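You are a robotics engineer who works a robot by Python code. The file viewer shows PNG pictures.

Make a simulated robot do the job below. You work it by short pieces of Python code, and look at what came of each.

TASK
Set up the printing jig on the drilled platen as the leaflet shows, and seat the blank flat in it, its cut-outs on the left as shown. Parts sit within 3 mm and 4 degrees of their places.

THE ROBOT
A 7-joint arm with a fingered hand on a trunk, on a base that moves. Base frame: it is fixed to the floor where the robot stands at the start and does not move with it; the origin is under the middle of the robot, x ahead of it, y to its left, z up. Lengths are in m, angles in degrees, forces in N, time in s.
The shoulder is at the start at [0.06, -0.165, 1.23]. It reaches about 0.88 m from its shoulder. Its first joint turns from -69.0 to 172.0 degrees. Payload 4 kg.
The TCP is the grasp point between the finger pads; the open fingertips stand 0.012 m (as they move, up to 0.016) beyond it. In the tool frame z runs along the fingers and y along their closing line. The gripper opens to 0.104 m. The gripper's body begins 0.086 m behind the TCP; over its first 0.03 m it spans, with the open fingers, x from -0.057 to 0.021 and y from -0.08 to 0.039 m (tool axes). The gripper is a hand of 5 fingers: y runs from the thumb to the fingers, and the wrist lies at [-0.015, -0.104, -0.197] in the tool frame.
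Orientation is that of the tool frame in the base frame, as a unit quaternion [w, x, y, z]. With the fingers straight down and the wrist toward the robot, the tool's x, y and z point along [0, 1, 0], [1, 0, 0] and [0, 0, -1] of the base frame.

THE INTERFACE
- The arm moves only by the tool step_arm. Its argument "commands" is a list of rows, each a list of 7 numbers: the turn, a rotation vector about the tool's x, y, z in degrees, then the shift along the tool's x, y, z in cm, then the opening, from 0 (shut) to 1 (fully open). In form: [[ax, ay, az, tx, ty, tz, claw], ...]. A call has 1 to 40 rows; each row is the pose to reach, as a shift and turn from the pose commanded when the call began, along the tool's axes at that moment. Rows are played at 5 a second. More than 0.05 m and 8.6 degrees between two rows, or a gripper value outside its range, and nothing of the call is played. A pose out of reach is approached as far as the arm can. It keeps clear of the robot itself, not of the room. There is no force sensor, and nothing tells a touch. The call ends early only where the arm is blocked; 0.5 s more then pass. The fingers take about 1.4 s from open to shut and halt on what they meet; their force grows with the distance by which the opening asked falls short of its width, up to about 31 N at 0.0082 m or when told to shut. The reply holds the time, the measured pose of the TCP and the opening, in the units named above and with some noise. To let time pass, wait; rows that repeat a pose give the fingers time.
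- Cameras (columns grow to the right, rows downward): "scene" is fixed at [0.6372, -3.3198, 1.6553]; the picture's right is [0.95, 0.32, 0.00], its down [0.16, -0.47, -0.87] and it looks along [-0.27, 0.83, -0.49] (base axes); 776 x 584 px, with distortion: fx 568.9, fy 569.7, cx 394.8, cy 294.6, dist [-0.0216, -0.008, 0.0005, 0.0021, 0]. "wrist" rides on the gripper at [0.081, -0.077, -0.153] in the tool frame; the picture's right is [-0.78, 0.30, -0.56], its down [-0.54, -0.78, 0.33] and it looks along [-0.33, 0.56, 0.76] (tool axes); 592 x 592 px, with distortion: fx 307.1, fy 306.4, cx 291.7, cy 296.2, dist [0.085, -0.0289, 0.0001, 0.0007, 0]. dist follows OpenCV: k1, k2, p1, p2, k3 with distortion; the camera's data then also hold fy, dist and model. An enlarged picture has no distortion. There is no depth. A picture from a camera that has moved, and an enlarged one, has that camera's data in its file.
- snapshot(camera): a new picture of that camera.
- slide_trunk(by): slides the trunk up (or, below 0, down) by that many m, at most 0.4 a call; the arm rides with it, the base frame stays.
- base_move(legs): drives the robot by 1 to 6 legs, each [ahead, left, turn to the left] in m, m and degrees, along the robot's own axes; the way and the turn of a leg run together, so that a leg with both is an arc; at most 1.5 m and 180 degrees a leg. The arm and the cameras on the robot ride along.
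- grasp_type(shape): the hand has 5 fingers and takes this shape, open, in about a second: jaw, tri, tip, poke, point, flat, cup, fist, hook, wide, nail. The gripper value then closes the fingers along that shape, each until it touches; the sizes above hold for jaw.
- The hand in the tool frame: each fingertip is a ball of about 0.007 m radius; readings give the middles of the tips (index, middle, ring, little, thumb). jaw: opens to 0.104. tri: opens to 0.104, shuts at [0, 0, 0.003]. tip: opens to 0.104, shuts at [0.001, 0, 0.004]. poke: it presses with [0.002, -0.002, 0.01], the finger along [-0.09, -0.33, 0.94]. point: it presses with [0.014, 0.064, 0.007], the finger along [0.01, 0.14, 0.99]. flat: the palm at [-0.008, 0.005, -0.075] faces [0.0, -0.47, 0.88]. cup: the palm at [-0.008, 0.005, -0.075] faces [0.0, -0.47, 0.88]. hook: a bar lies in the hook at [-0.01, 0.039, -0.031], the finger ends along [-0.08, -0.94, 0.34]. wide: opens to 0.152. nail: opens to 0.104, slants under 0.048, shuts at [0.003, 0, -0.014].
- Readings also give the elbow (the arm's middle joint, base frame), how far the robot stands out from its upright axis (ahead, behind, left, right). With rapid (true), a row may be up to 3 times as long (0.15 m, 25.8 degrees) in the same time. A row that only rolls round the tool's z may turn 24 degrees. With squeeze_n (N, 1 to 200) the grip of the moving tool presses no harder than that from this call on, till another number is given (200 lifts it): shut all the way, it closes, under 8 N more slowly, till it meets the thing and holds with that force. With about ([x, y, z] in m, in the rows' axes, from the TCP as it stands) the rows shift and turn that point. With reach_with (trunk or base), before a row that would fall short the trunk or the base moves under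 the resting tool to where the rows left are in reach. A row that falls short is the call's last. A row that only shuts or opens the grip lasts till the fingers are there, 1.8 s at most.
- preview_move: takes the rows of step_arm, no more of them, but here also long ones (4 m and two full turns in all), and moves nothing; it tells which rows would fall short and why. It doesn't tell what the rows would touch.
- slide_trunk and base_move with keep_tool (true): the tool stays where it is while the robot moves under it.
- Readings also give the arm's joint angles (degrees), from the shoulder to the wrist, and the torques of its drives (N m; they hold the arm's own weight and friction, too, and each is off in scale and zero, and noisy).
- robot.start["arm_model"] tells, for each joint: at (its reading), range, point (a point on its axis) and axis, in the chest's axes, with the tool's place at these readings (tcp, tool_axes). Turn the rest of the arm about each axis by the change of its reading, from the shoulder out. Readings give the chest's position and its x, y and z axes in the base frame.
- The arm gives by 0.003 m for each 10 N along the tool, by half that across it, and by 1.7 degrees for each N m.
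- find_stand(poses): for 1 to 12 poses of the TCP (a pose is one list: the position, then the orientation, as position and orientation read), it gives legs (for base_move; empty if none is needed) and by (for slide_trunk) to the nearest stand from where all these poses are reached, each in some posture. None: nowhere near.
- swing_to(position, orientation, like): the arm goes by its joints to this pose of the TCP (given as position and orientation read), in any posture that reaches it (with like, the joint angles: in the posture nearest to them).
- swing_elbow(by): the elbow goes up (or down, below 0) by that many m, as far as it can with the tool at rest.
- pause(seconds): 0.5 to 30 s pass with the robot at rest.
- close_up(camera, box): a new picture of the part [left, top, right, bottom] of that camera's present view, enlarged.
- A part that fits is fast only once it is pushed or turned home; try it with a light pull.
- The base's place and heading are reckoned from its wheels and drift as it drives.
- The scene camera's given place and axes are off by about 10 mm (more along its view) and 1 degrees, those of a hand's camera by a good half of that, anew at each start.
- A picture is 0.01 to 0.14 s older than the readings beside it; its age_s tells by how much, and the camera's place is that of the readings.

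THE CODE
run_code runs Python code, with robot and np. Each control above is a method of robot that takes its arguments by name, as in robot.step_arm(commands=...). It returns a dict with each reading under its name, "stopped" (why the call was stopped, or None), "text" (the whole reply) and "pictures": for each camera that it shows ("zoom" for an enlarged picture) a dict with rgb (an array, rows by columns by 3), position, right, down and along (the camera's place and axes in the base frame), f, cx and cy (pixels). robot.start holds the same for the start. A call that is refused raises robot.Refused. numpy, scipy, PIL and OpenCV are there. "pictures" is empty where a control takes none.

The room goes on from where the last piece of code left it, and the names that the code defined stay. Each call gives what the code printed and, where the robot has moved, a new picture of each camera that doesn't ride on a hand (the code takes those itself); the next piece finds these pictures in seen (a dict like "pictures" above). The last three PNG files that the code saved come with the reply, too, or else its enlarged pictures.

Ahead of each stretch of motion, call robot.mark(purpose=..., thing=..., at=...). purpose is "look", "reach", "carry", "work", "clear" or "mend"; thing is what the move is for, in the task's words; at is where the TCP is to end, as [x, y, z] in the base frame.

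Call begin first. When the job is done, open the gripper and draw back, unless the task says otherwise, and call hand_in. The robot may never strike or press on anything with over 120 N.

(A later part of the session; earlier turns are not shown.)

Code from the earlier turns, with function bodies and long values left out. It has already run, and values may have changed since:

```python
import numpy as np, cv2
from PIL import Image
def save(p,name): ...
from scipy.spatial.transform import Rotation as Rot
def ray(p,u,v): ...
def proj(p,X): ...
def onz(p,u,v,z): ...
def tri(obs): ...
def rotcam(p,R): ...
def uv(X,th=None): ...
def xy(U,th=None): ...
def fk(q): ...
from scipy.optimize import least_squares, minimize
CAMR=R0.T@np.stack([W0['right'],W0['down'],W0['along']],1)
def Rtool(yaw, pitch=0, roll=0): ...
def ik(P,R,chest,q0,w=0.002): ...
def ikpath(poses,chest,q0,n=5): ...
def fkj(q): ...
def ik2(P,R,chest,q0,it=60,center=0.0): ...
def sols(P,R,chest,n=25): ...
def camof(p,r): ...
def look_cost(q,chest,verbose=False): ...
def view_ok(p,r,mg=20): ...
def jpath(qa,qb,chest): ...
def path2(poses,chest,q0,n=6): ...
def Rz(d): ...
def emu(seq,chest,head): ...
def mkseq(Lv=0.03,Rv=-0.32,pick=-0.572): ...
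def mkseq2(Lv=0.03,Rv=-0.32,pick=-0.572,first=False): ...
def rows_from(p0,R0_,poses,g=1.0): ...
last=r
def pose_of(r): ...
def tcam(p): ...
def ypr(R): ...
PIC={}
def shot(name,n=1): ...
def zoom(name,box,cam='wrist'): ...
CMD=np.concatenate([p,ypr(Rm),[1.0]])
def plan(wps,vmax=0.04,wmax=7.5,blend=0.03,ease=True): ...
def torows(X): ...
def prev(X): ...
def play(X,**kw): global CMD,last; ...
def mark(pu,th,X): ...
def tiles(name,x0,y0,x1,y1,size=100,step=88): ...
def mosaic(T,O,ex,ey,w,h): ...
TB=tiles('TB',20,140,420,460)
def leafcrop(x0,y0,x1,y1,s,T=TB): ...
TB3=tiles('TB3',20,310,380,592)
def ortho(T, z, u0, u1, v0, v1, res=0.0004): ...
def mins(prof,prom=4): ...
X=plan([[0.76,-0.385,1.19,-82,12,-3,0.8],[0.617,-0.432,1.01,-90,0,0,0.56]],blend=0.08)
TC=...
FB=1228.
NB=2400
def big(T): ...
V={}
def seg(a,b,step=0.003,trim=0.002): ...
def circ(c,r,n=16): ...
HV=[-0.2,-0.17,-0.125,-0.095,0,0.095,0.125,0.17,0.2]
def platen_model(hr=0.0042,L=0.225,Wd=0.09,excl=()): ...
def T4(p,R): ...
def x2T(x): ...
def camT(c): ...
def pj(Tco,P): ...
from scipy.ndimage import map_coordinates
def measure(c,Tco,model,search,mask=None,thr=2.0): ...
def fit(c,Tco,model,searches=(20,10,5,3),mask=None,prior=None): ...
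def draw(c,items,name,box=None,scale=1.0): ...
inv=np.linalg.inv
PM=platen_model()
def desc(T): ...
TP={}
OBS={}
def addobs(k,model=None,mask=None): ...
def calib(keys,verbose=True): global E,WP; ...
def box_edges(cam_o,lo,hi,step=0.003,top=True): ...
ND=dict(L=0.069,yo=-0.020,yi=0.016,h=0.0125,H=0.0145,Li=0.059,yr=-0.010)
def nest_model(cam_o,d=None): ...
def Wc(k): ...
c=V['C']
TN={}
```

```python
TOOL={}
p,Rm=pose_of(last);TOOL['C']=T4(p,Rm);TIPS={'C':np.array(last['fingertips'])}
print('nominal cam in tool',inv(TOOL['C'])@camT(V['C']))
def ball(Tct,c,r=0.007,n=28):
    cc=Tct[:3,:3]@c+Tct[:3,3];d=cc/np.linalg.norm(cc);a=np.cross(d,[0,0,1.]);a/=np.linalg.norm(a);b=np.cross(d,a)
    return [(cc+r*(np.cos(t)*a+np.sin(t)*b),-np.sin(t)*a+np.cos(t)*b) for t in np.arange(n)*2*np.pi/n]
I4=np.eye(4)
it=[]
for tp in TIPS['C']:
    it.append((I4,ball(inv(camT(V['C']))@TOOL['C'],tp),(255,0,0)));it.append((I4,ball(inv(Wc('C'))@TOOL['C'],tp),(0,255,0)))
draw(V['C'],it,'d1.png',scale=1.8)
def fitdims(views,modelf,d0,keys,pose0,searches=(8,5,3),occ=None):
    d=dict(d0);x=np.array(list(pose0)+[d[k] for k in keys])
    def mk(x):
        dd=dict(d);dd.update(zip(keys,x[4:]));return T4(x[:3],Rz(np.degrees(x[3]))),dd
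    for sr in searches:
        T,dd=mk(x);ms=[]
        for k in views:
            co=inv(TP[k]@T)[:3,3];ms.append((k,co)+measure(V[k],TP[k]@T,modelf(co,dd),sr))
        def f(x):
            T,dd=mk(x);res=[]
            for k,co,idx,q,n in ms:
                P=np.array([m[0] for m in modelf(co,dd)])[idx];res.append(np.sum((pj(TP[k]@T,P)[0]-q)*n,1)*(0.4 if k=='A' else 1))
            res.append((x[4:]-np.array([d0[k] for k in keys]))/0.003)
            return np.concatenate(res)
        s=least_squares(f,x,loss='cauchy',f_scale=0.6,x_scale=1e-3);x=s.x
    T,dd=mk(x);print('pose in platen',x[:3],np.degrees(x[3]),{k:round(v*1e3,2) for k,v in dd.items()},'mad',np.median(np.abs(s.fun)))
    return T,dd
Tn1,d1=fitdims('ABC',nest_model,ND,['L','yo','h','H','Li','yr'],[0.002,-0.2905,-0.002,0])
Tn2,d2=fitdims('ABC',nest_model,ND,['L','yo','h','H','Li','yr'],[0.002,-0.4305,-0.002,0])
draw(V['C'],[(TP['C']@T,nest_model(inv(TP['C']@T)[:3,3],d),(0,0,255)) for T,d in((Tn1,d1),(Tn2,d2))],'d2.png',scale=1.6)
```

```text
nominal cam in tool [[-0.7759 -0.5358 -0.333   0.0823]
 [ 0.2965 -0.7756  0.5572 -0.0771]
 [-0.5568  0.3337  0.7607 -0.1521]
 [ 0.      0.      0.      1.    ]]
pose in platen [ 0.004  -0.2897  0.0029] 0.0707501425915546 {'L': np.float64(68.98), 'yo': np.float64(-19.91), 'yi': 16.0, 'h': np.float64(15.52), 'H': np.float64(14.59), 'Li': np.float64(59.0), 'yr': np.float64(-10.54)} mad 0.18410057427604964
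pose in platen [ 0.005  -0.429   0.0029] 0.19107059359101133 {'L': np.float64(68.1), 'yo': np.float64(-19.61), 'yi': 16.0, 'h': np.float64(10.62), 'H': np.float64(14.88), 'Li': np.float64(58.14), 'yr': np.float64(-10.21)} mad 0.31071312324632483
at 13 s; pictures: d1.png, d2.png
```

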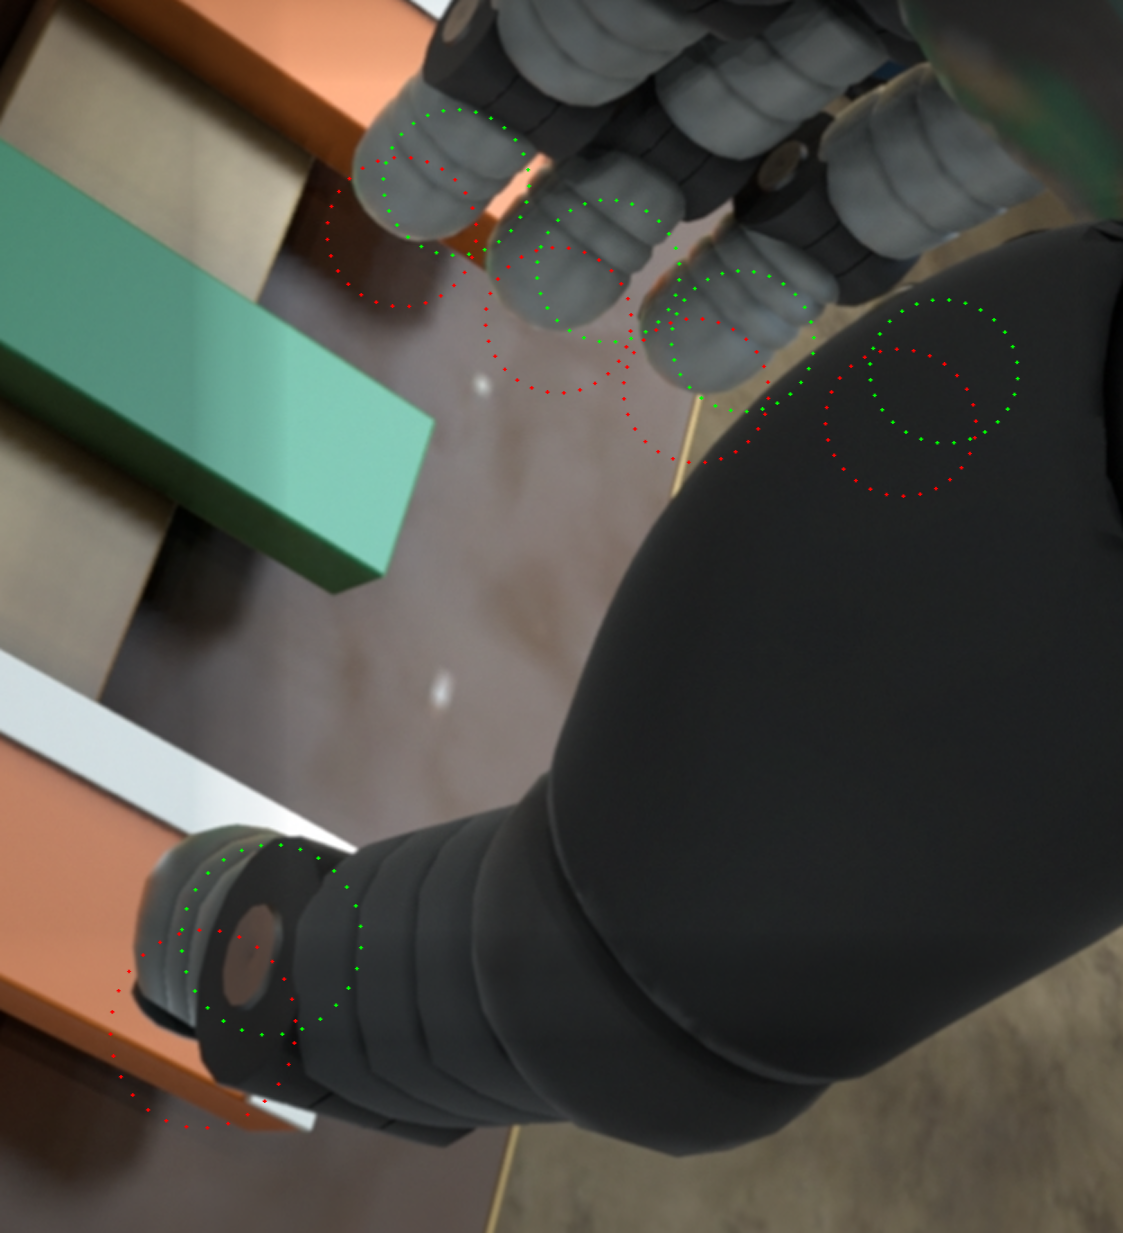

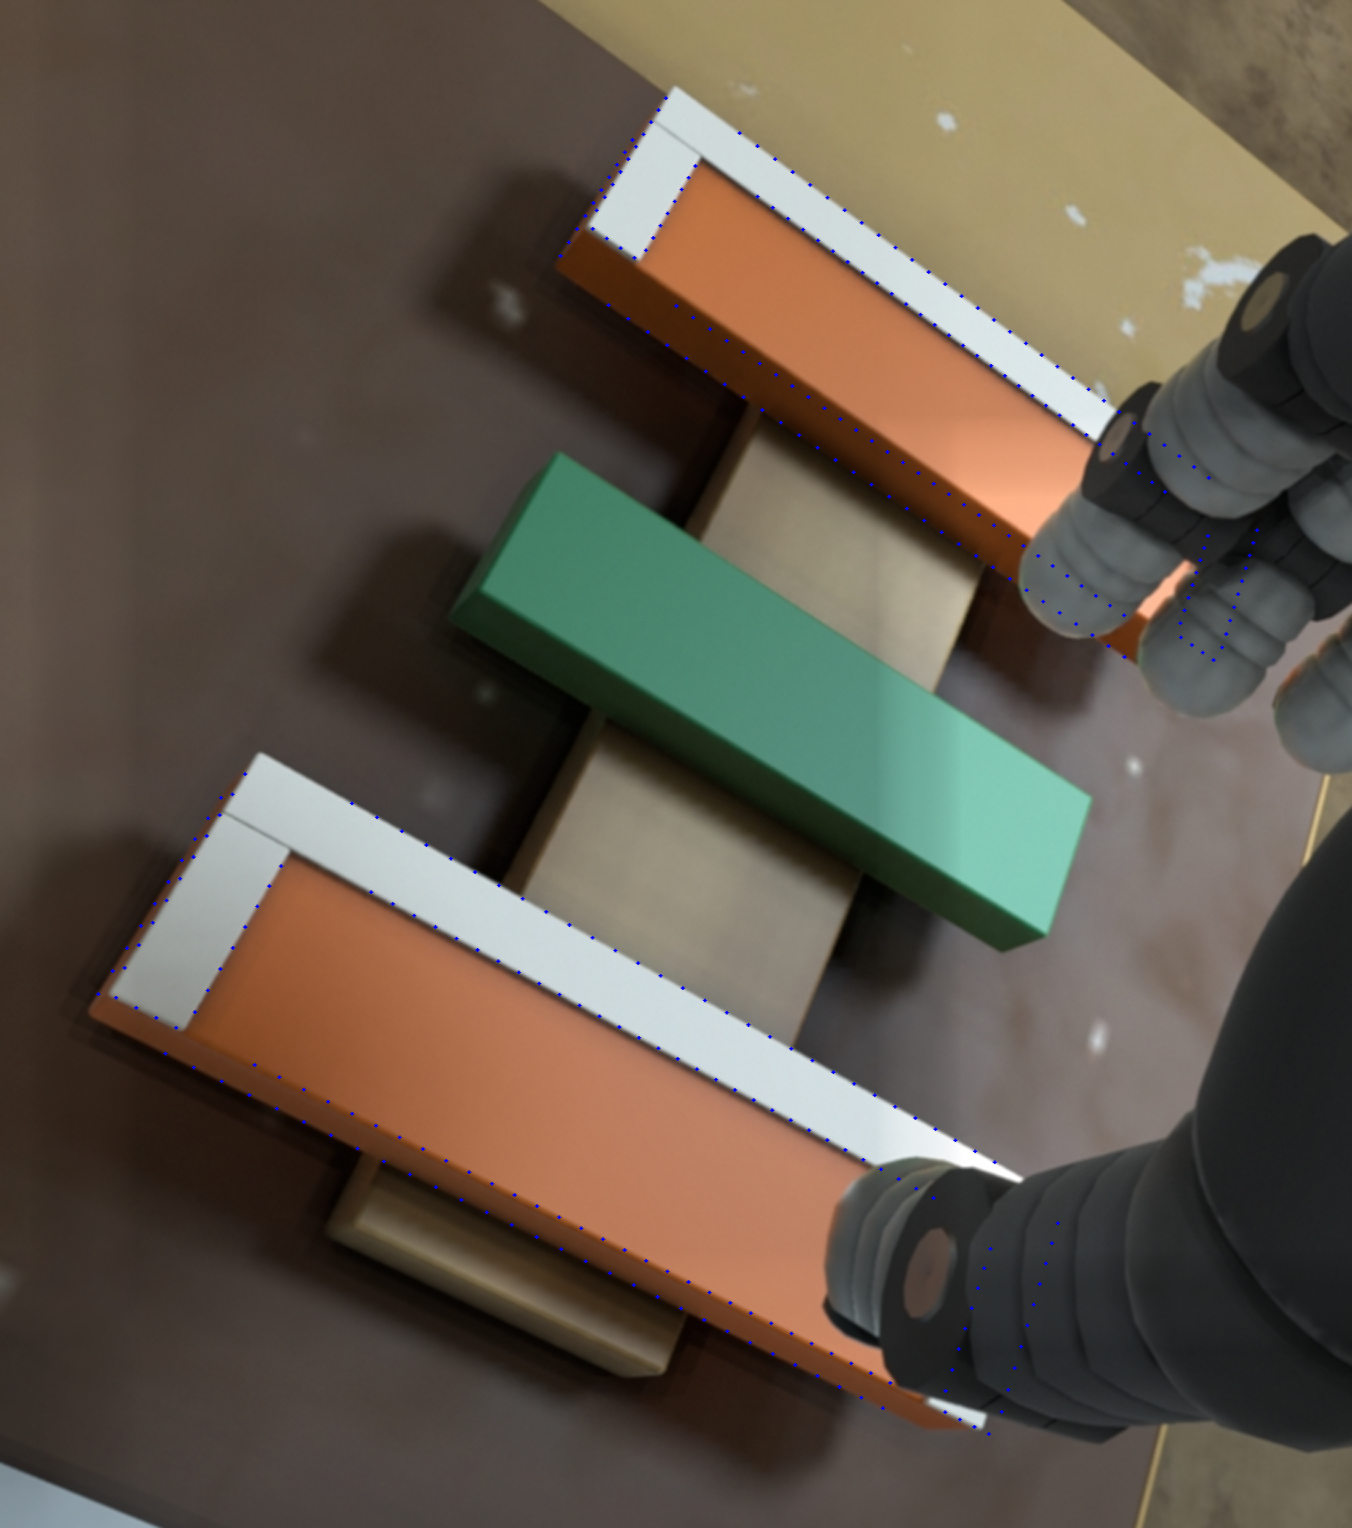

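```python
V['B2']=big(TB+TB3)
Image.fromarray(np.hstack([cv2.resize(V['B2']['rgb'][950:1950,950:1650],None,fx=1.3,fy=1.3),cv2.resize(V['C']['rgb'][950:1950,950:1650],None,fx=1.3,fy=1.3)])).save('d1.png')
```

```text
at 13 s; pictures: d1.png
```

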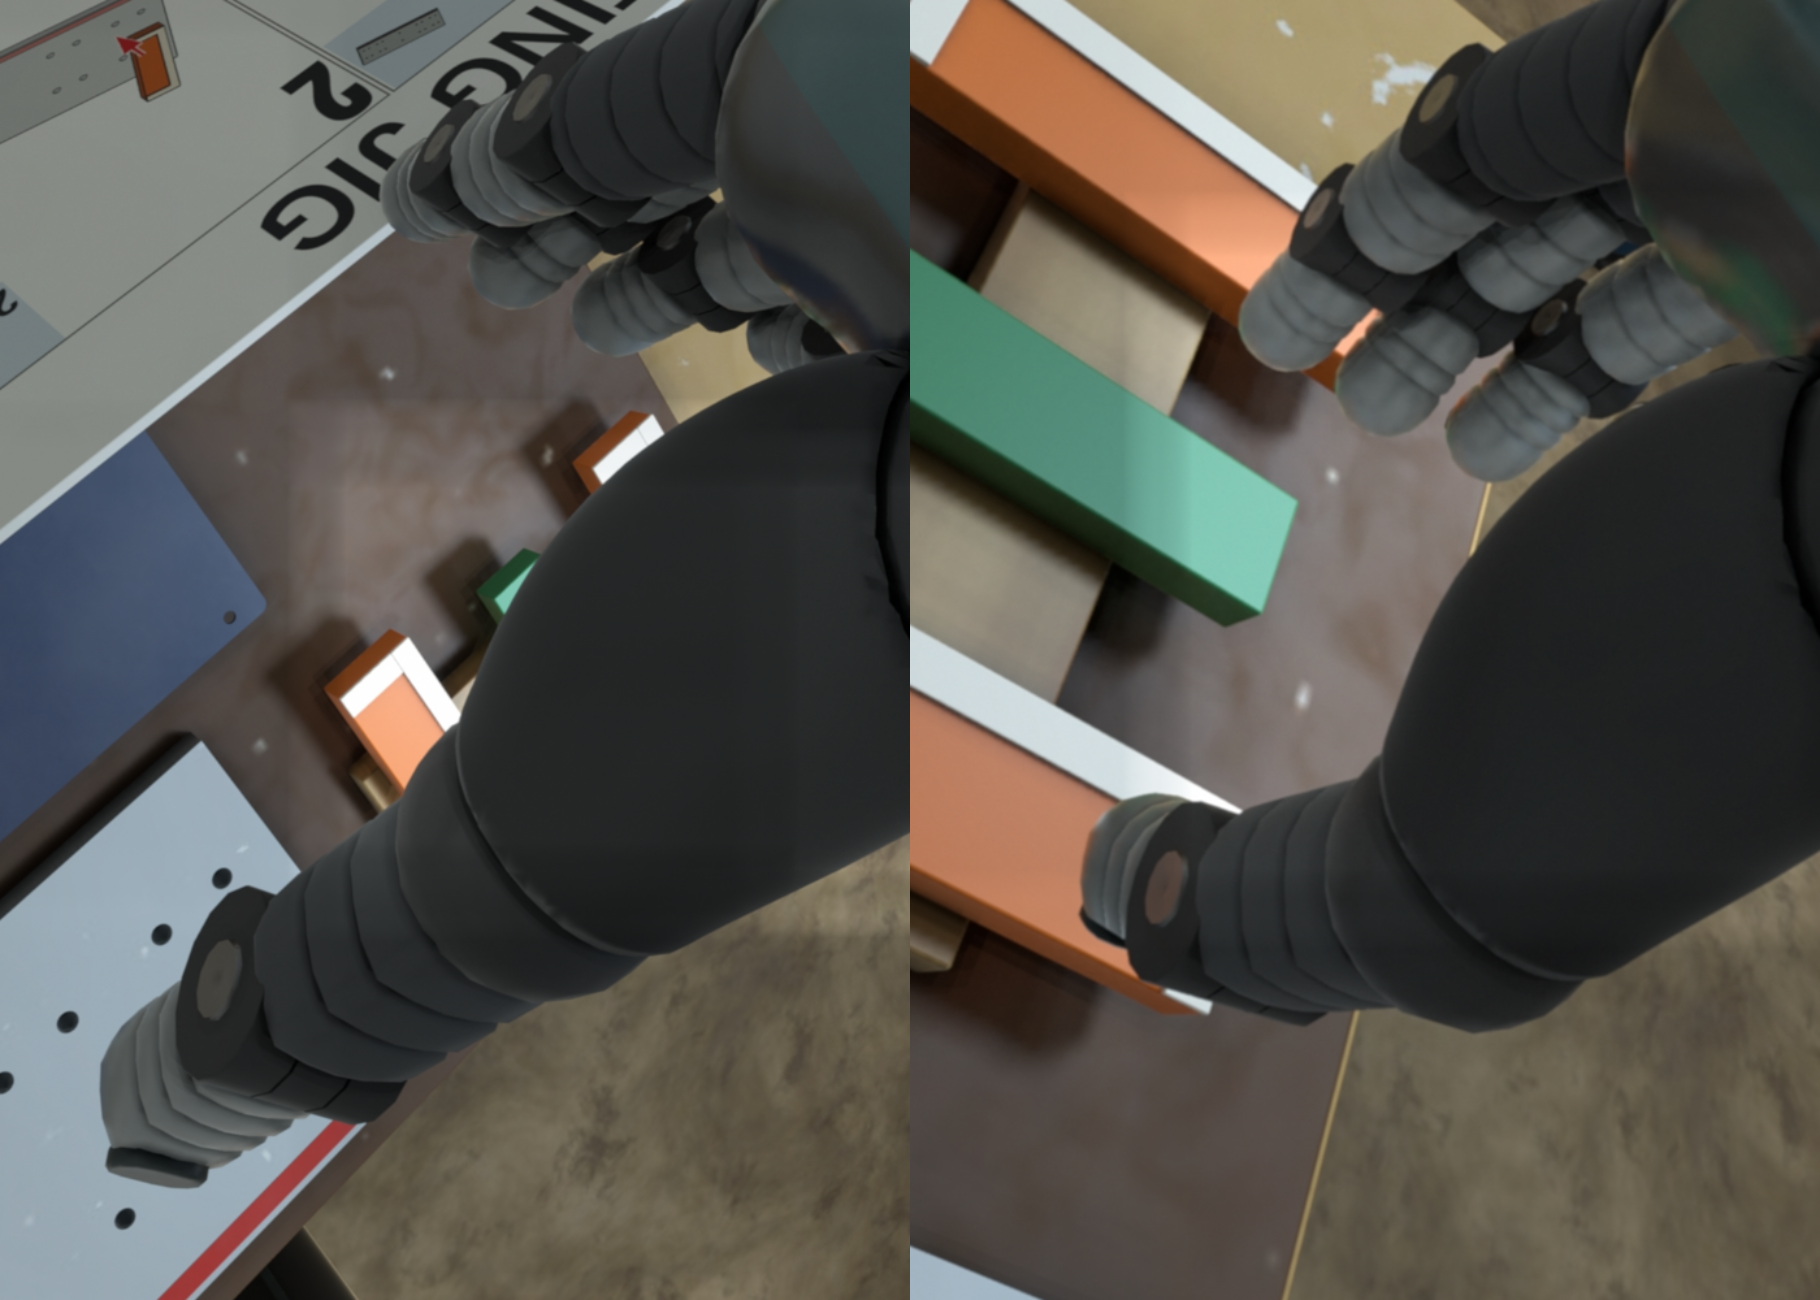

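```python
Rn=Rot.from_matrix([(inv(TOOL['C'])@camT(V['C']))[:3,:3],CAMR]).mean().as_matrix()
TCN=T4([0.081,-0.077,-0.1528],Rn)
tipsO=np.array([[0.006,0.0584,0.0034],[-0.0108,0.0592,0.0039],[-0.0285,0.059,0.0004],[-0.0002,-0.059,0.0017]])
FT=np.vstack([tipsO,TIPS['C'][[0,1,2,4]]]);FP=np.array([(424,197),(513,262),(616,312),(165,1090),(379,322),(477,385),(584,432),(235,860)])/1.3+950
def calib(keys,verbose=True,ft=7.0):
    global E,WP,DV
    def f(x):
        E=x2T(x[:6]);W=T4(x[6:9],Rot.from_euler('ZYX',[x[9],x[10],x[11]]).as_matrix());res=[x[:3]/0.004,x[3:6]/np.radians(0.5),x[10:12]/np.radians(0.1)]
        res.append((pj(inv(TCN@E),FT)[0]-FP).ravel()/ft)
        for i,k in enumerate(keys):
            d=x[12+6*i:18+6*i];P,q,n=OBS[k]
            res.append(np.sum((pj(inv(camT(V[k])@x2T(d)@E)@W,P)[0]-q)*n,1)/(0.6 if k!='A' else 1.5))
            res+= [d[:3]/0.0007,d[3:]/np.radians(0.15)]
        return np.concatenate(res)
    x=np.zeros(12+6*len(keys));x[6:10]=[0.608,-0.141,0.886,-0.005]
    s=least_squares(f,x,x_scale=1e-3);x=s.x;sd=np.sqrt(np.diag(inv(s.jac.T@s.jac)))
    E=x2T(x[:6]);WP=T4(x[6:9],Rot.from_euler('ZYX',x[9:12]).as_matrix())
    if verbose:
        print('E mm',x[:3]*1e3,'deg',np.degrees(x[3:6]),'sd',sd[:3]*1e3,np.degrees(sd[3:6]));print('platen',desc(WP),'sd',sd[6:9]*1e3)
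        print(' tips px',np.round((pj(inv(TCN@E),FT)[0]-FP).ravel()))
        for i,k in enumerate(keys): d=x[12+6*i:18+6*i];print(' ',k,np.round(d[:3]*1e3,2),np.round(np.degrees(d[3:]),2))
calib(list('ABC'))
print(desc(WP@Tn1),desc(WP@Tn2))
```

```text
E mm [-1.7546  7.3109 -5.3573] deg [ 0.6143 -0.3646  0.1003] sd [0.5843 0.6842 1.2496] [0.146  0.1212 0.1824]
platen (array([ 0.6077, -0.134 ,  0.8854]), array([-0.06,  0.1 , -0.04])) sd [1.2203 1.0053 1.2171]
 tips px [ 1.  1. -0. -1.  1.  6.  7. -8. -5. -1.  4. -0. -3.  2. -0.  5.]
  A [-1.03  0.47  0.69] [ 0.13 -0.18  0.02]
  B [ 0.49 -0.21 -1.02] [-0.01 -0.01  0.03]
  C [ 0.1  -0.17 -0.04] [-0.04  0.11 -0.02]
(array([ 0.6114, -0.4238,  0.8885]), array([ 0.01,  0.1 , -0.04])) (array([ 0.6122, -0.563 ,  0.8886]), array([ 0.13,  0.1 , -0.04]))
at 13 s; pictures: none, as the robot has not moved
```

```python
OFF=np.array([0.0004,0.0013,0.0008])
def view(k,size=148,step=135,box=(0,0,592,592)):
    p,Rm=pose_of(last);TOOL[k]=T4(p,Rm);TIPS[k]=np.array(last['fingertips'])
    V[k]=big(tiles('T'+k,*box,size=size,step=step));V[k]['cmd']=CMD.copy();return V[k]
def fitplaten(k,searches=(16,8,5,3),mask=None,model=None):
    T,info=fit(V[k],inv(Wc(k))@WP,model or PM,searches=searches,mask=mask);TP[k]=T;print(k,'platen',info,desc(Wc(k)@T));return T
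g=np.array([0.6145,-0.4258,0.902])-OFF
X=plan([[g[0],g[1],0.95,-90,0,0,0.56],[g[0],g[1],g[2],-90,0,0,0.56]],vmax=0.025,blend=0.02)
if prev(X):
    r=play(X);print(r['fingertips']);view('D')
    fitplaten('D')
    ND.update(h=0.0138,H=0.0148)
    draw(V['D'],[(TP['D'],PM,(255,0,0)),(TP['D']@Tn1,nest_model(inv(TP['D']@Tn1)[:3,3]),(0,0,255))],'d1.png',box=[0,500,1900,2300],scale=0.9)
```

```text
6 rows; in reach
stopped None | pos [ 0.6147 -0.425   0.9027] err mm [0.6 2.1 1.5] ang err [-0.26  0.25 -0.07] w 0.0586 
 q [70.9, 44.0, -121.6, 108.9, -129.2, 91.4, -8.3] tau [13.0, 2.34, 3.1, 2.87, -0.17, 0.61, -0.1] chest z 1.3886
[[0.0067, 0.0358, 0.0044], [-0.0117, 0.0369, 0.0033], [-0.027, 0.037, 0.0001], [-0.0419, 0.0384, -0.0125], [0.0005, -0.037, 0.003]]
D platen {'n': 72, 'mad': 0.0848208062208991, 'inl': 72} (array([ 0.6077, -0.1337,  0.8837]), array([-0.13,  0.07, -0.13]))
at 14 s; pictures: scene, d1.png
```

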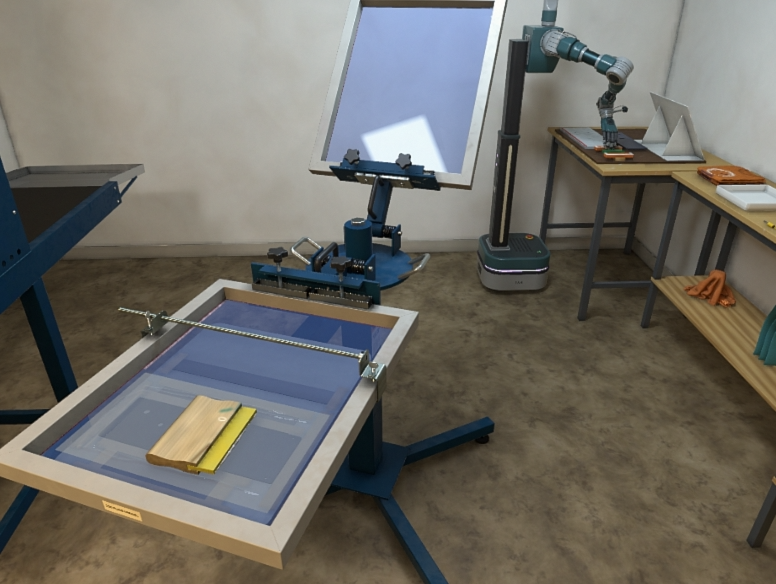

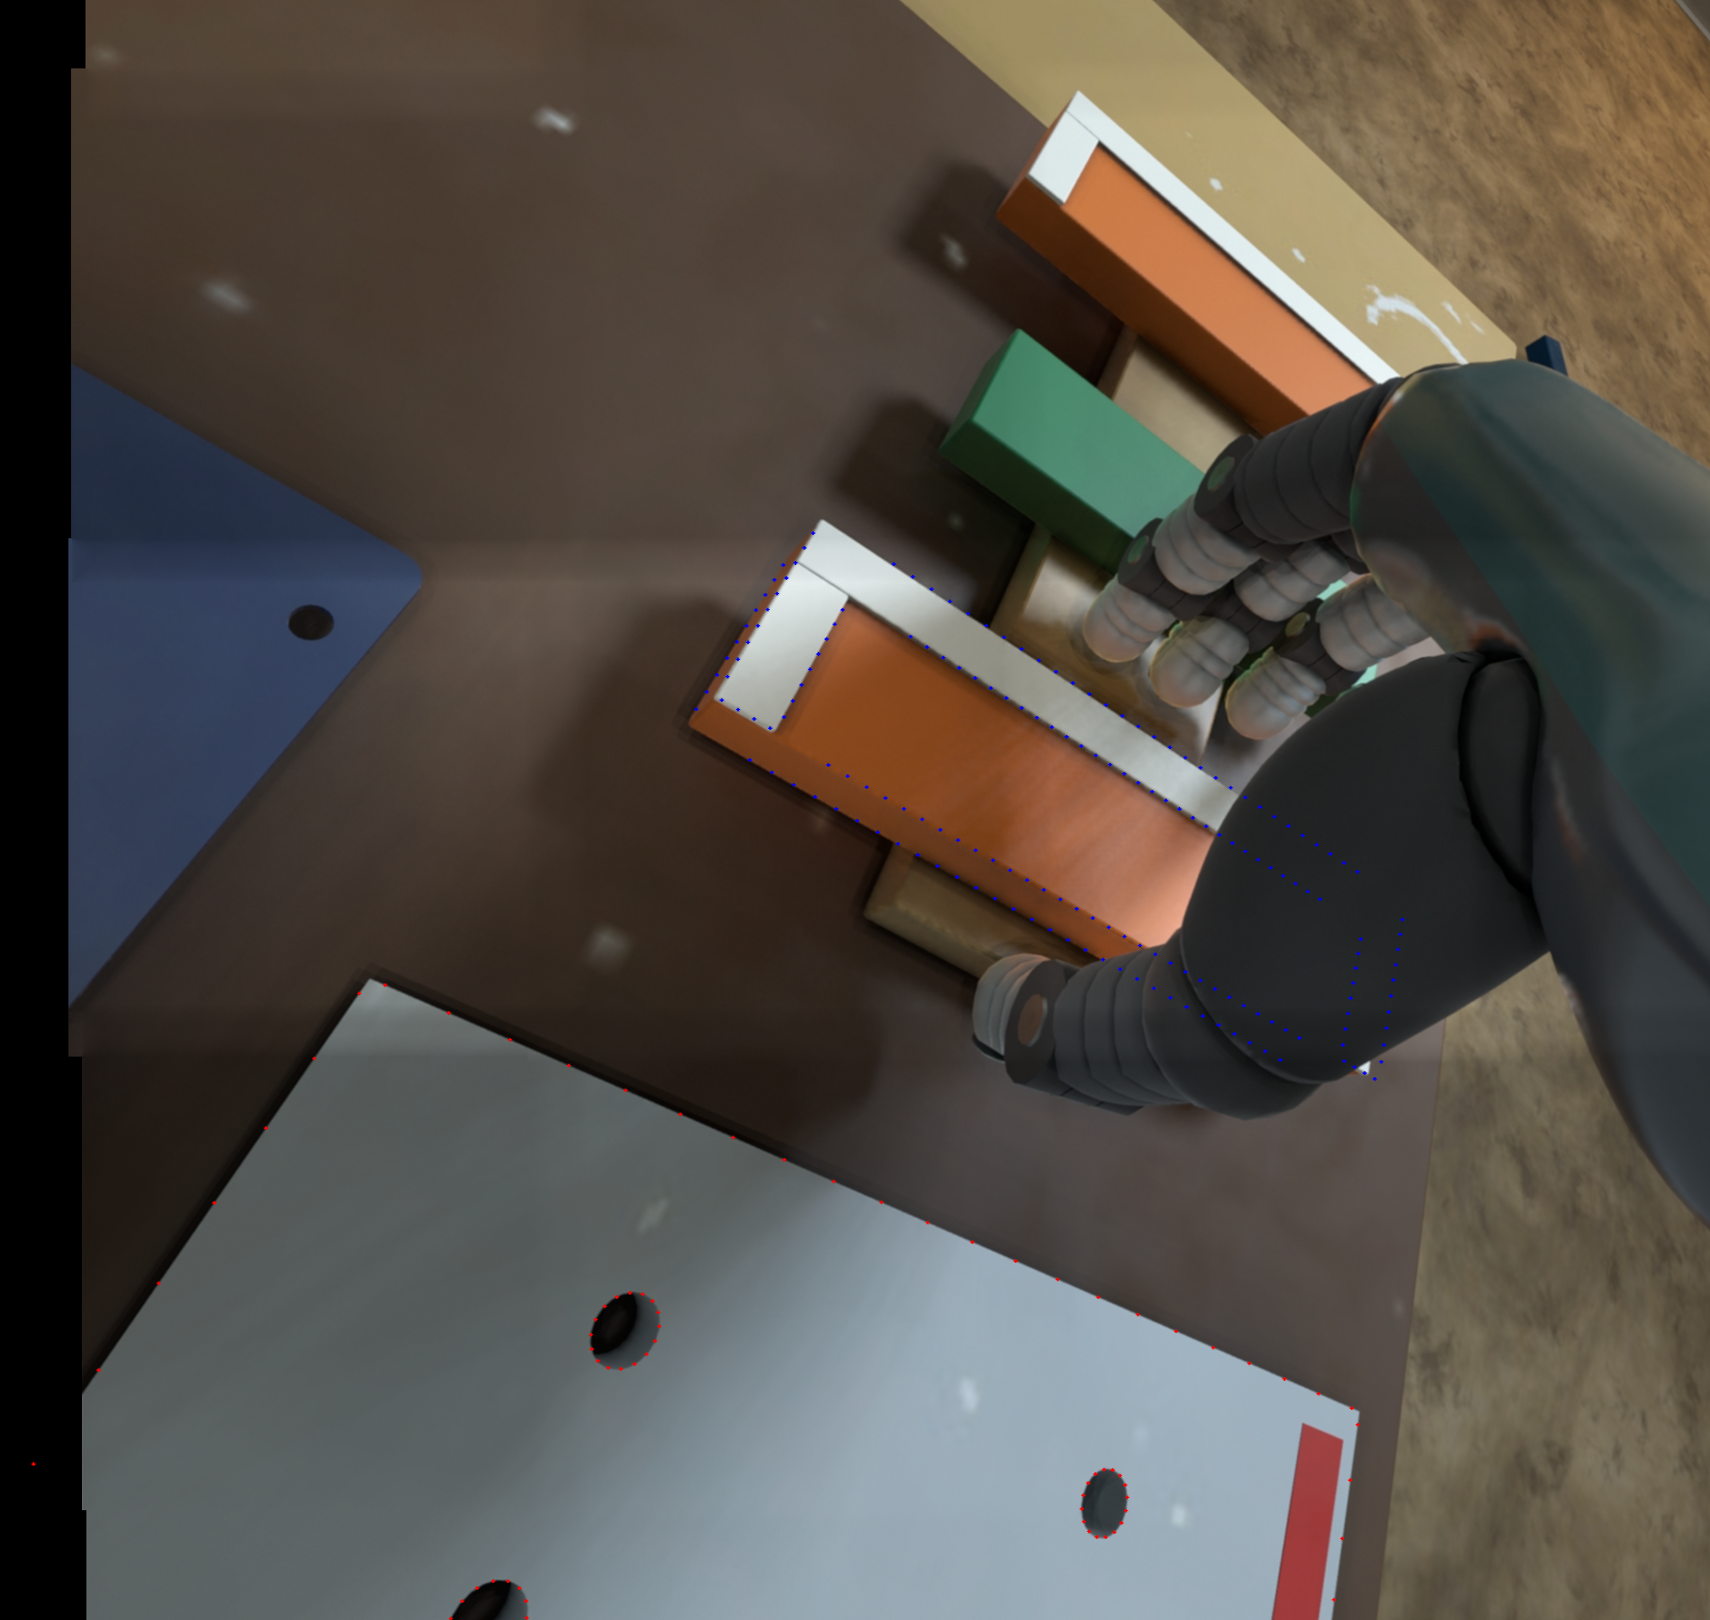

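```python
def P9(pts): return [(x/0.9,y/0.9+500) for x,y in pts]
HO=P9([(965,950),(1080,950),(1172,930),(1225,795),(1260,745),(1220,720),(1145,690),(1075,640),(1115,545),(1195,465),(1380,380),(1520,350),(2160,650),(2160,1700),(1700,1300),(1540,960),(1370,1070),(1250,1125),(1010,1090),(965,1040)])
V['C']['occ']=[HO];V['D']['occ']=[HO]
addobs('D');calib(list('ABCD'))
Tn1,d1=fitdims('BCD',nest_model,ND,['L','yo','h','H','Li','yr'],[0.004,-0.2897,0.0029,0],searches=(4,3,3))
Tn2,d2=fitdims('BCD',nest_model,ND,['L','yo','h','H','Li','yr'],[0.004,-0.4295,0.0029,0],searches=(6,4,3))
GD=dict(L=0.054,W=0.014,h=0.014)
def green_model(co,d=None):
    d=d or GD;L,Wd,h=d['L'],d['W'],d['h']
    def ln(a,b,n):
        a=np.array(a,float);b=np.array(b,float);return [(a+(b-a)*s,(b-a)/np.linalg.norm(b-a)) for s in np.linspace(0.08,0.92,n)]
    m=ln((-L,Wd,h),(L,Wd,h),30)+ln((-L,-Wd,h),(L,-Wd,h),30)+ln((L,-Wd,h),(L,Wd,h),10)+ln((-L,-Wd,h),(-L,Wd,h),10)
    if co[1]>0.02: m+=ln((-L,Wd,0),(L,Wd,0),30)
    if co[1]<-0.02: m+=ln((-L,-Wd,0),(L,-Wd,0),30)
    if co[0]>0.06: m+=ln((L,-Wd,0),(L,Wd,0),10)
    if co[0]<-0.06: m+=ln((-L,-Wd,0),(-L,Wd,0),10)
    return m
Tg,dg=fitdims('BCD',green_model,GD,['L','W','h'],[0.004,-0.3615,0.0029,0],searches=(10,6,4,3))
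draw(V['D'],[(TP['D']@Tn1,nest_model(inv(TP['D']@Tn1)[:3,3],d1),(0,0,255)),(TP['D']@Tn2,nest_model(inv(TP['D']@Tn2)[:3,3],d2),(0,0,255)),(TP['D']@Tg,green_model(inv(TP['D']@Tg)[:3,3],dg),(255,0,0))],'d1.png',box=[720,560,1560,1600],scale=1.8)
z=zoom('sD',[585,128,645,172],'scene')
print('nest in tool',desc(TCN@E@TP['D']@Tn1))
```

```text
E mm [-1.7295  7.1963 -5.3297] deg [ 0.5893 -0.3697  0.114 ] sd [0.5446 0.6355 1.2348] [0.1291 0.112  0.1658]
platen (array([ 0.6078, -0.1339,  0.885 ]), array([-0.1 ,  0.1 , -0.04])) sd [1.1516 0.8311 1.1727]
 tips px [ 1.  1. -0. -1.  1.  6.  7. -7. -5. -0.  4. -0. -3.  2. -0.  5.]
  A [-1.18  0.57  0.89] [ 0.14 -0.17  0.04]
  B [ 0.43 -0.17 -0.76] [ 0.   -0.01  0.05]
  C [-0.07  0.08  0.22] [-0.05  0.12 -0.01]
  D [ 0.38 -0.47 -0.7 ] [ 0.01 -0.01 -0.06]
pose in platen [ 0.0028 -0.2899  0.0024] 0.10156704265469664 {'L': np.float64(70.18), 'yo': np.float64(-19.95), 'yi': 16.0, 'h': np.float64(15.09), 'H': np.float64(14.65), 'Li': np.float64(60.24), 'yr': np.float64(-10.56)} mad 0.22066873519496857
pose in platen [ 0.004  -0.4304  0.0011] 0.2677894270577036 {'L': np.float64(68.97), 'yo': np.float64(-19.73), 'yi': 16.0, 'h': np.float64(13.52), 'H': np.float64(15.0), 'Li': np.float64(59.03), 'yr': np.float64(-10.28)} mad 0.1481209425593073
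pose in platen [ 0.005  -0.3619  0.0012] 0.21706897401488962 {'L': np.float64(53.52), 'W': np.float64(13.59), 'h': np.float64(14.1)} mad 0.3237879646909171
nest in tool (array([-0.0058, -0.0029,  0.015 ]), array([ -0.24,  -0.01, 179.58]))
at 14 s; pictures: d1.png, sD.png
```

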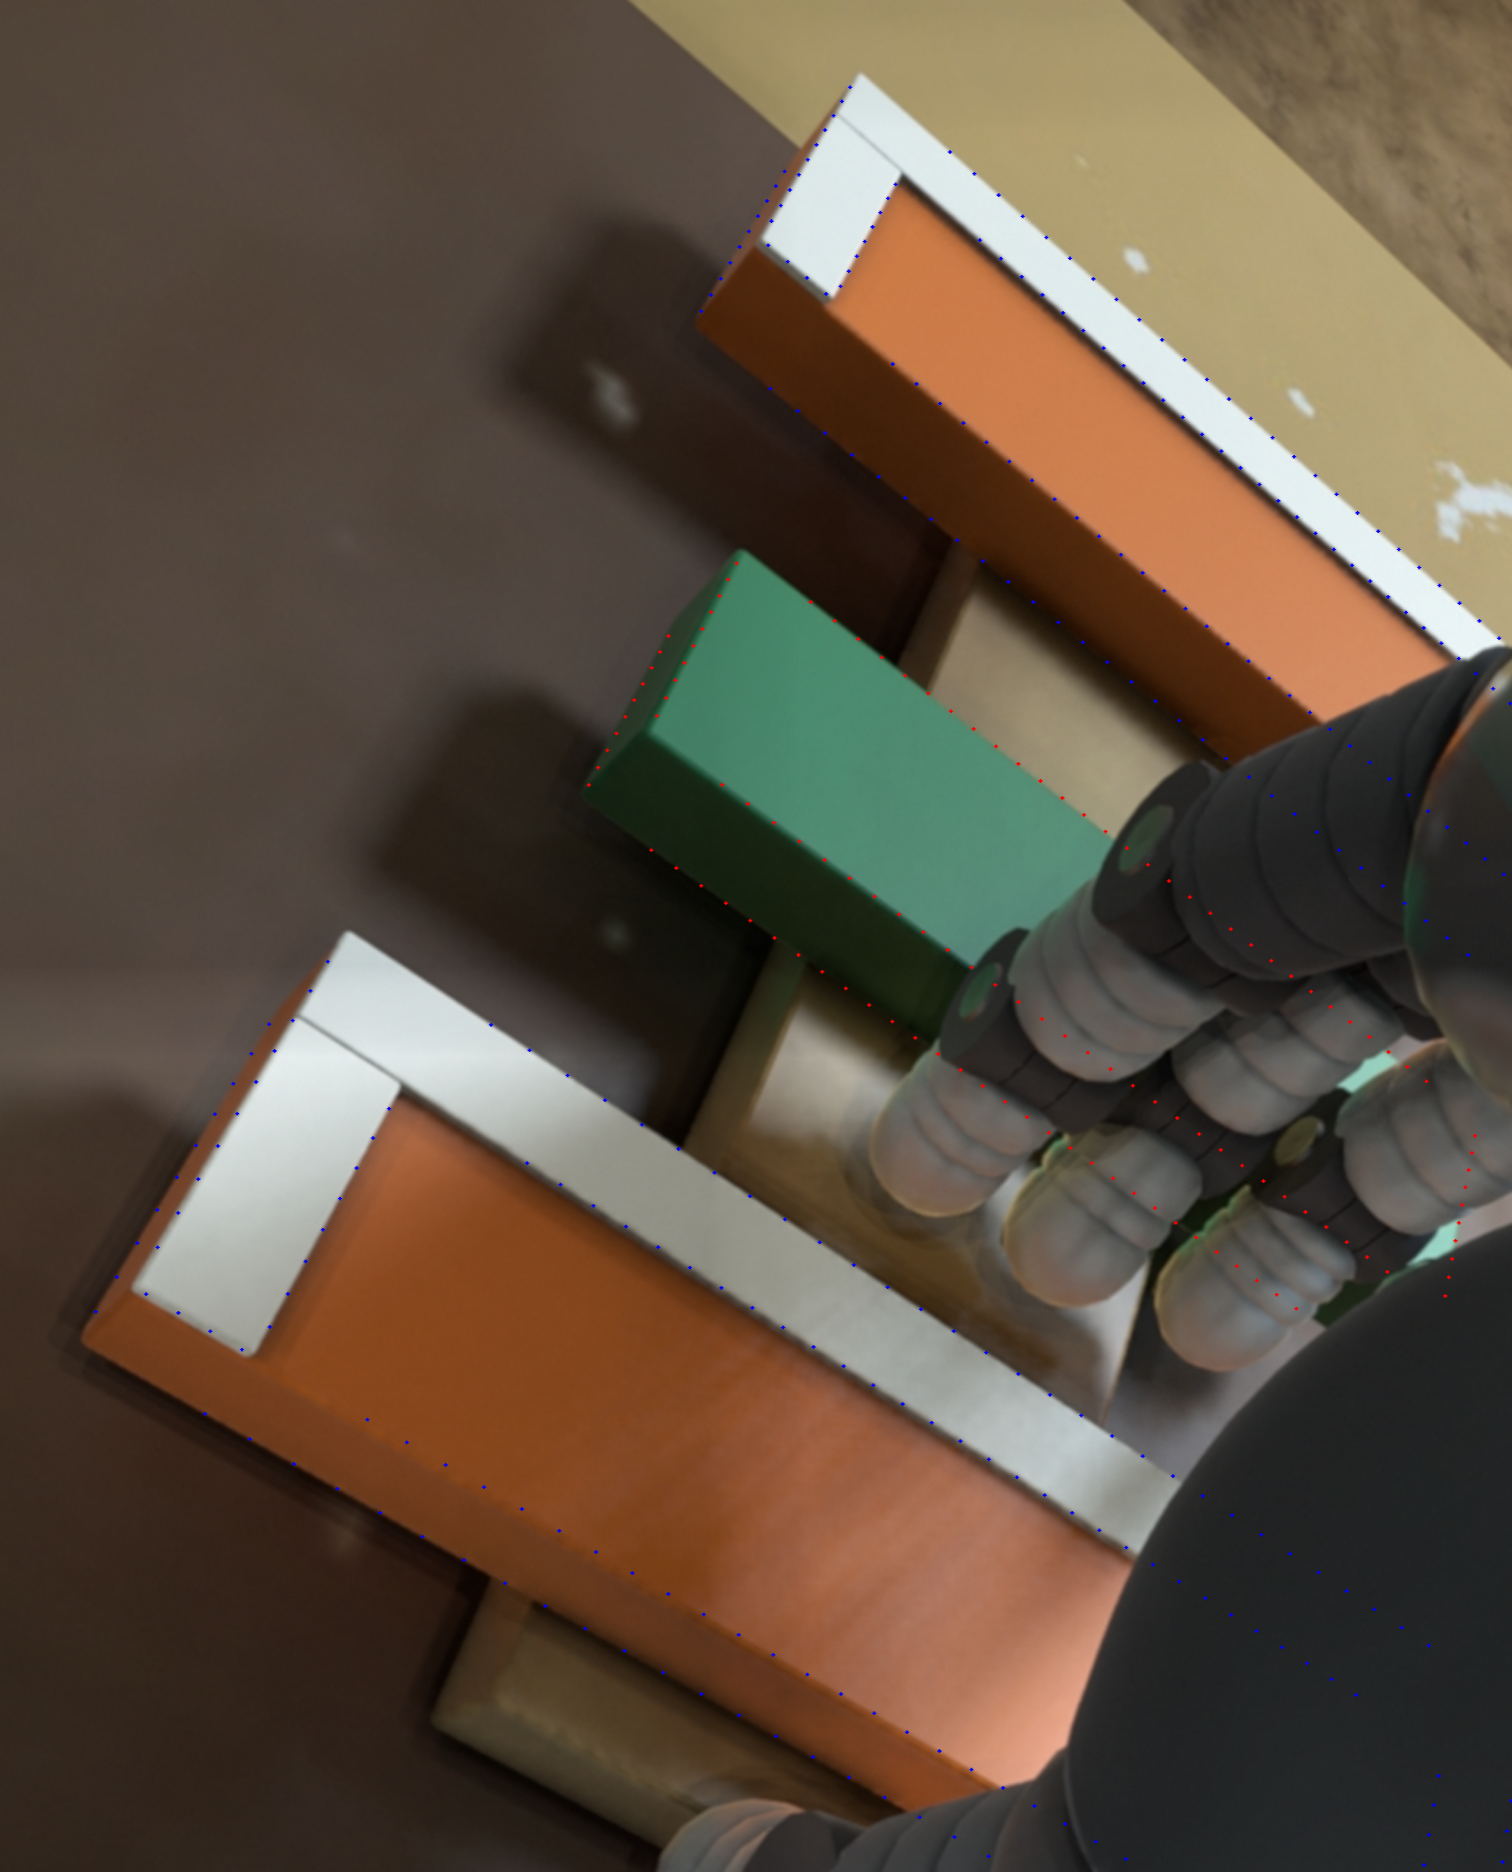

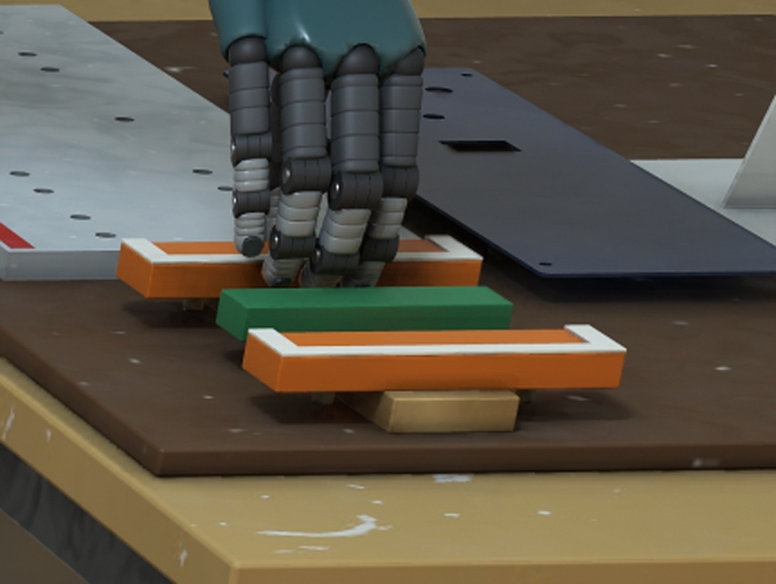

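```python
ND=dict(L=0.069,yo=-0.020,yi=0.016,h=0.014,H=0.0152,Li=0.059,yr=-0.010)
def ln(a,b,n,t=0.04):
    a=np.array(a,float);b=np.array(b,float);return [(a+(b-a)*s,(b-a)/np.linalg.norm(b-a)) for s in np.linspace(t,1-t,n)]
def nest_model(co,d=None):
    d=d or ND;L,yo,yi,h,H,Li,yr=[d[k] for k in('L','yo','yi','h','H','Li','yr')];m=[]
    U=[(L,yi),(L,yo),(-L,yo),(-L,yi),(-Li,yi),(-Li,yr),(Li,yr),(Li,yi)]
    for i in range(8):
        m+=ln(U[i]+(H,),U[(i+1)%8]+(H,),[14,44,14,5,10,40,10,5][i],[.05,.02,.05,.15,.08,.03,.08,.15][i])
    if co[1]>0.03: m+=ln((-L,yi,0),(L,yi,0),40)
    elif co[1]<0.010: m+=ln((-Li,yi,h),(Li,yi,h),36)
    if co[1]<-0.035: m+=ln((-L,yo,0),(L,yo,0),40)
    if co[0]>0.078: m+=ln((L,yo,0),(L,yi,0),10,.1)
    if co[0]<-0.078: m+=ln((-L,yo,0),(-L,yi,0),10,.1)
    return m
Tn1,_=fitdims('BCD',nest_model,ND,[],[0.004,-0.2903,0.001,0],searches=(4,3,3))
Tn2,_=fitdims('BCD',nest_model,ND,[],[0.004,-0.4304,0.001,0],searches=(4,3,3))
for keys in (['H'],['H','L','yo','Li','yr']):
    fitdims('BCD',nest_model,ND,keys,[0.004,-0.2903,0.001,0],searches=(3,3));fitdims('BCD',nest_model,ND,keys,[0.004,-0.4304,0.001,0],searches=(3,3))
T=TP['D']@Tn1;T,info=fit(V['D'],T,nest_model(inv(T)[:3,3]),searches=(4,3));print(info,'free fit',desc(inv(TP['D'])@T))
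print('nest in tool',desc(TCN@E@TP['D']@Tn1))
```

```text
pose in platen [ 0.004  -0.29    0.0016] 0.06450477203132095 {'L': 69.0, 'yo': -20.0, 'yi': 16.0, 'h': 14.0, 'H': 15.2, 'Li': 59.0, 'yr': -10.0} mad 0.46797493315024147
pose in platen [ 0.004  -0.4303  0.0011] 0.3063948084353301 {'L': 69.0, 'yo': -20.0, 'yi': 16.0, 'h': 14.0, 'H': 15.2, 'Li': 59.0, 'yr': -10.0} mad 0.5499918290616882
pose in platen [ 0.004  -0.2898  0.0025] 0.07945113670868632 {'L': 69.0, 'yo': -20.0, 'yi': 16.0, 'h': 14.0, 'H': np.float64(14.55), 'Li': 59.0, 'yr': -10.0} mad 0.2545930397418097
pose in platen [ 0.004  -0.4301  0.0014] 0.25545228902201716 {'L': 69.0, 'yo': -20.0, 'yi': 16.0, 'h': 14.0, 'H': np.float64(14.98), 'Li': 59.0, 'yr': -10.0} mad 0.5080397191610218
pose in platen [ 0.0054 -0.2898  0.0026] 0.08152554416388266 {'L': np.float64(67.63), 'yo': np.float64(-20.01), 'yi': 16.0, 'h': 14.0, 'H': np.float64(14.47), 'Li': np.float64(57.68), 'yr': np.float64(-10.63)} mad 0.1625090866568455
pose in platen [ 0.004  -0.4302  0.0012] 0.21103324553865088 {'L': np.float64(68.97), 'yo': np.float64(-19.81), 'yi': 16.0, 'h': 14.0, 'H': np.float64(14.97), 'Li': np.float64(59.03), 'yr': np.float64(-10.35)} mad 0.14243004767156403
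{'n': 112, 'mad': 0.2928992712281687, 'inl': 108} free fit (array([ 0.004 , -0.2891,  0.0029]), array([-0.16,  0.45,  4.73]))
nest in tool (array([-0.0046, -0.0028,  0.0158]), array([ -0.2 ,  -0.01, 179.58]))
at 14 s; pictures: none, as the robot has not moved
```

```python
def joint(views,dk,verbose=True):
    global Tn1,Tn2,Tg
    x=np.concatenate([[0.004,-0.29,0.001,0.004,-0.4303,0.004,0.0045,-0.3617,0.004,0.0015],[({**ND,**{'g'+k:v for k,v in GD.items()}})[k] for k in dk],np.zeros(6*len(views))]);x0=x.copy()
    def mk(x):
        nd=dict(ND);gd=dict(GD)
        for k,v in zip(dk,x[10:]):
            if k[0]=='g':gd[k[1:]]=v
            else: nd[k]=v
        Ts=[T4([x[3*i],x[3*i+1],x[9]],Rz(np.degrees(x[3*i+2]))) for i in range(3)]
        C={k:TP[k]@x2T(x[10+len(dk)+6*i:16+len(dk)+6*i]) for i,k in enumerate(views)}
        return [(I4,lambda co:PM),(Ts[0],lambda co:nest_model(co,nd)),(Ts[1],lambda co:nest_model(co,nd)),(Ts[2],lambda co:green_model(co,gd))],C,nd,gd
    for sr in(5,3):
        ob,C,_,_=mk(x);ms=[]
        for k in views:
            for j,(T,mf) in enumerate(ob):
                co=inv(C[k]@T)[:3,3];ms.append((k,j,co)+measure(V[k],C[k]@T,mf(co),sr))
        def f(x,parts=False):
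            ob,C,_,_=mk(x);res=[]
            for k,j,co,idx,q,n in ms:
                P=np.array([m[0] for m in ob[j][1](co)])[idx];res.append(np.sum((pj(C[k]@ob[j][0],P)[0]-q)*n,1))
            if parts:return res
            res.append((x-x0)[10:10+len(dk)]/0.002);return np.concatenate(res)
        s=least_squares(f,x,loss='cauchy',f_scale=0.5,x_scale=1e-3,max_nfev=15);x=s.x
    ob,C,nd,gd=mk(x);Tn1,Tn2,Tg=[o[0] for o in ob[1:]]
    print(x[:10],{k:round(float(v)*1e3,2) for k,v in nd.items()},{k:round(float(v)*1e3,2) for k,v in gd.items()})
    print([(m[0],m[1],round(float(np.median(np.abs(r))),2)) for m,r in zip(ms,f(x,True)) if len(r)])
    return C,nd,gd
V['B']['occ']=[[(x/1.3+950,y/1.3+950) for x,y in [(95,1080),(175,980),(245,880),(455,720),(560,520),(900,340),(1500,340),(1500,900),(650,960),(200,1195),(100,1175)]]]
Cj,ndj,gdj=joint('BCD',['L','yo','h','H','Li','yr','gL','gW','gh'])
# edge profile across the nest in view D
T=Cj['D']@Tn1
ys=np.arange(0.021,-0.0251,-0.0002);P=np.array([[[xx,y,ndj['H']] for xx in np.linspace(0.061,0.066,6)] for y in ys])
a=pj(T,P.reshape(-1,3))[0];pr=np.stack([map_coordinates(V['D']['rgb'][...,k].astype(float),[a[:,1],a[:,0]],order=1) for k in range(3)],1).reshape(len(ys),6,3).mean(1)
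for y,c_ in zip(ys,pr):
    if abs(y-0.016)<0.0013 or abs(y+0.02)<0.0013: print(round(y*1e3,1),np.round(c_))
```

```text
[ 0.004  -0.2899  0.0012  0.004  -0.4296  0.003   0.0053 -0.3614  0.0051
  0.0025] {'L': 68.97, 'yo': -19.88, 'yi': 16.0, 'h': 14.0, 'H': 14.89, 'Li': 59.03, 'yr': -10.46} {'L': 53.36, 'W': 13.59, 'h': 13.9}
[('B', 0, 0.28), ('B', 1, 0.17), ('B', 2, 0.14), ('B', 3, 0.15), ('C', 0, 0.15), ('C', 1, 0.11), ('C', 2, 0.08), ('C', 3, 0.28), ('D', 0, 0.1), ('D', 1, 0.1), ('D', 2, 0.14), ('D', 3, 0.5)]
17.2 [120.  65.  32.]
17.0 [123.  67.  32.]
16.8 [122.  67.  34.]
16.6 [122.  81.  57.]
16.4 [137. 118. 103.]
16.2 [144. 139. 129.]
16.0 [146. 146. 137.]
15.8 [154. 155. 146.]
15.6 [162. 163. 155.]
15.4 [166. 169. 160.]
15.2 [168. 170. 162.]
15.0 [168. 170. 162.]
14.8 [169. 171. 163.]
-18.8 [203. 213. 214.]
-19.0 [203. 213. 214.]
-19.2 [202. 212. 213.]
-19.4 [203. 212. 213.]
-19.6 [198. 205. 204.]
-19.8 [163. 166. 165.]
-20.0 [107. 106. 104.]
-20.2 [76. 71. 68.]
-20.4 [73. 66. 62.]
-20.6 [74. 66. 62.]
-20.8 [74. 66. 62.]
-21.0 [74. 66. 62.]
-21.2 [74. 65. 62.]
at 14 s; pictures: none, as the robot has not moved
```

```python
ND=dict(L=0.069,yo=-0.0199,yi=0.016,h=0.014,H=0.0149,Li=0.059,yr=-0.01045);GD=dict(gdj)
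a=CMD.copy();a[1]+=0.0006;a[2]-=0.0018;a[6]=0.45
b=a.copy();b[6]=0.0
r=play(np.array([a,b]),squeeze_n=25);print(r['fingertips'])
view('E');fitplaten('E',searches=(10,5,3))
T=TP['E']@Tn1
draw(V['E'],[(T,nest_model(inv(T)[:3,3]),(0,0,255))],'d1.png',box=[720,900,1660,1800],scale=1.8)
```

```text
stopped None | pos [ 0.6156 -0.4254  0.9011] err mm [1.5 1.1 1.7] ang err [-0.29  0.25 -0.07] w 0.0258 
 q [70.7, 43.9, -121.6, 108.7, -129.3, 91.3, -8.2] tau [12.81, 1.06, 3.41, 2.88, 0.0, 0.65, -0.1] chest z 1.3886
[[0.0046, 0.0211, 0.0044], [-0.0116, 0.02, 0.0036], [-0.028, 0.0193, 0.0002], [-0.0432, 0.0165, -0.0114], [0.0027, -0.0243, 0.0031]]
E platen {'n': 71, 'mad': 0.085060832777111, 'inl': 71} (array([ 0.6079, -0.1331,  0.8826]), array([-0.18,  0.05, -0.12]))
at 16 s; pictures: scene, d1.png
```

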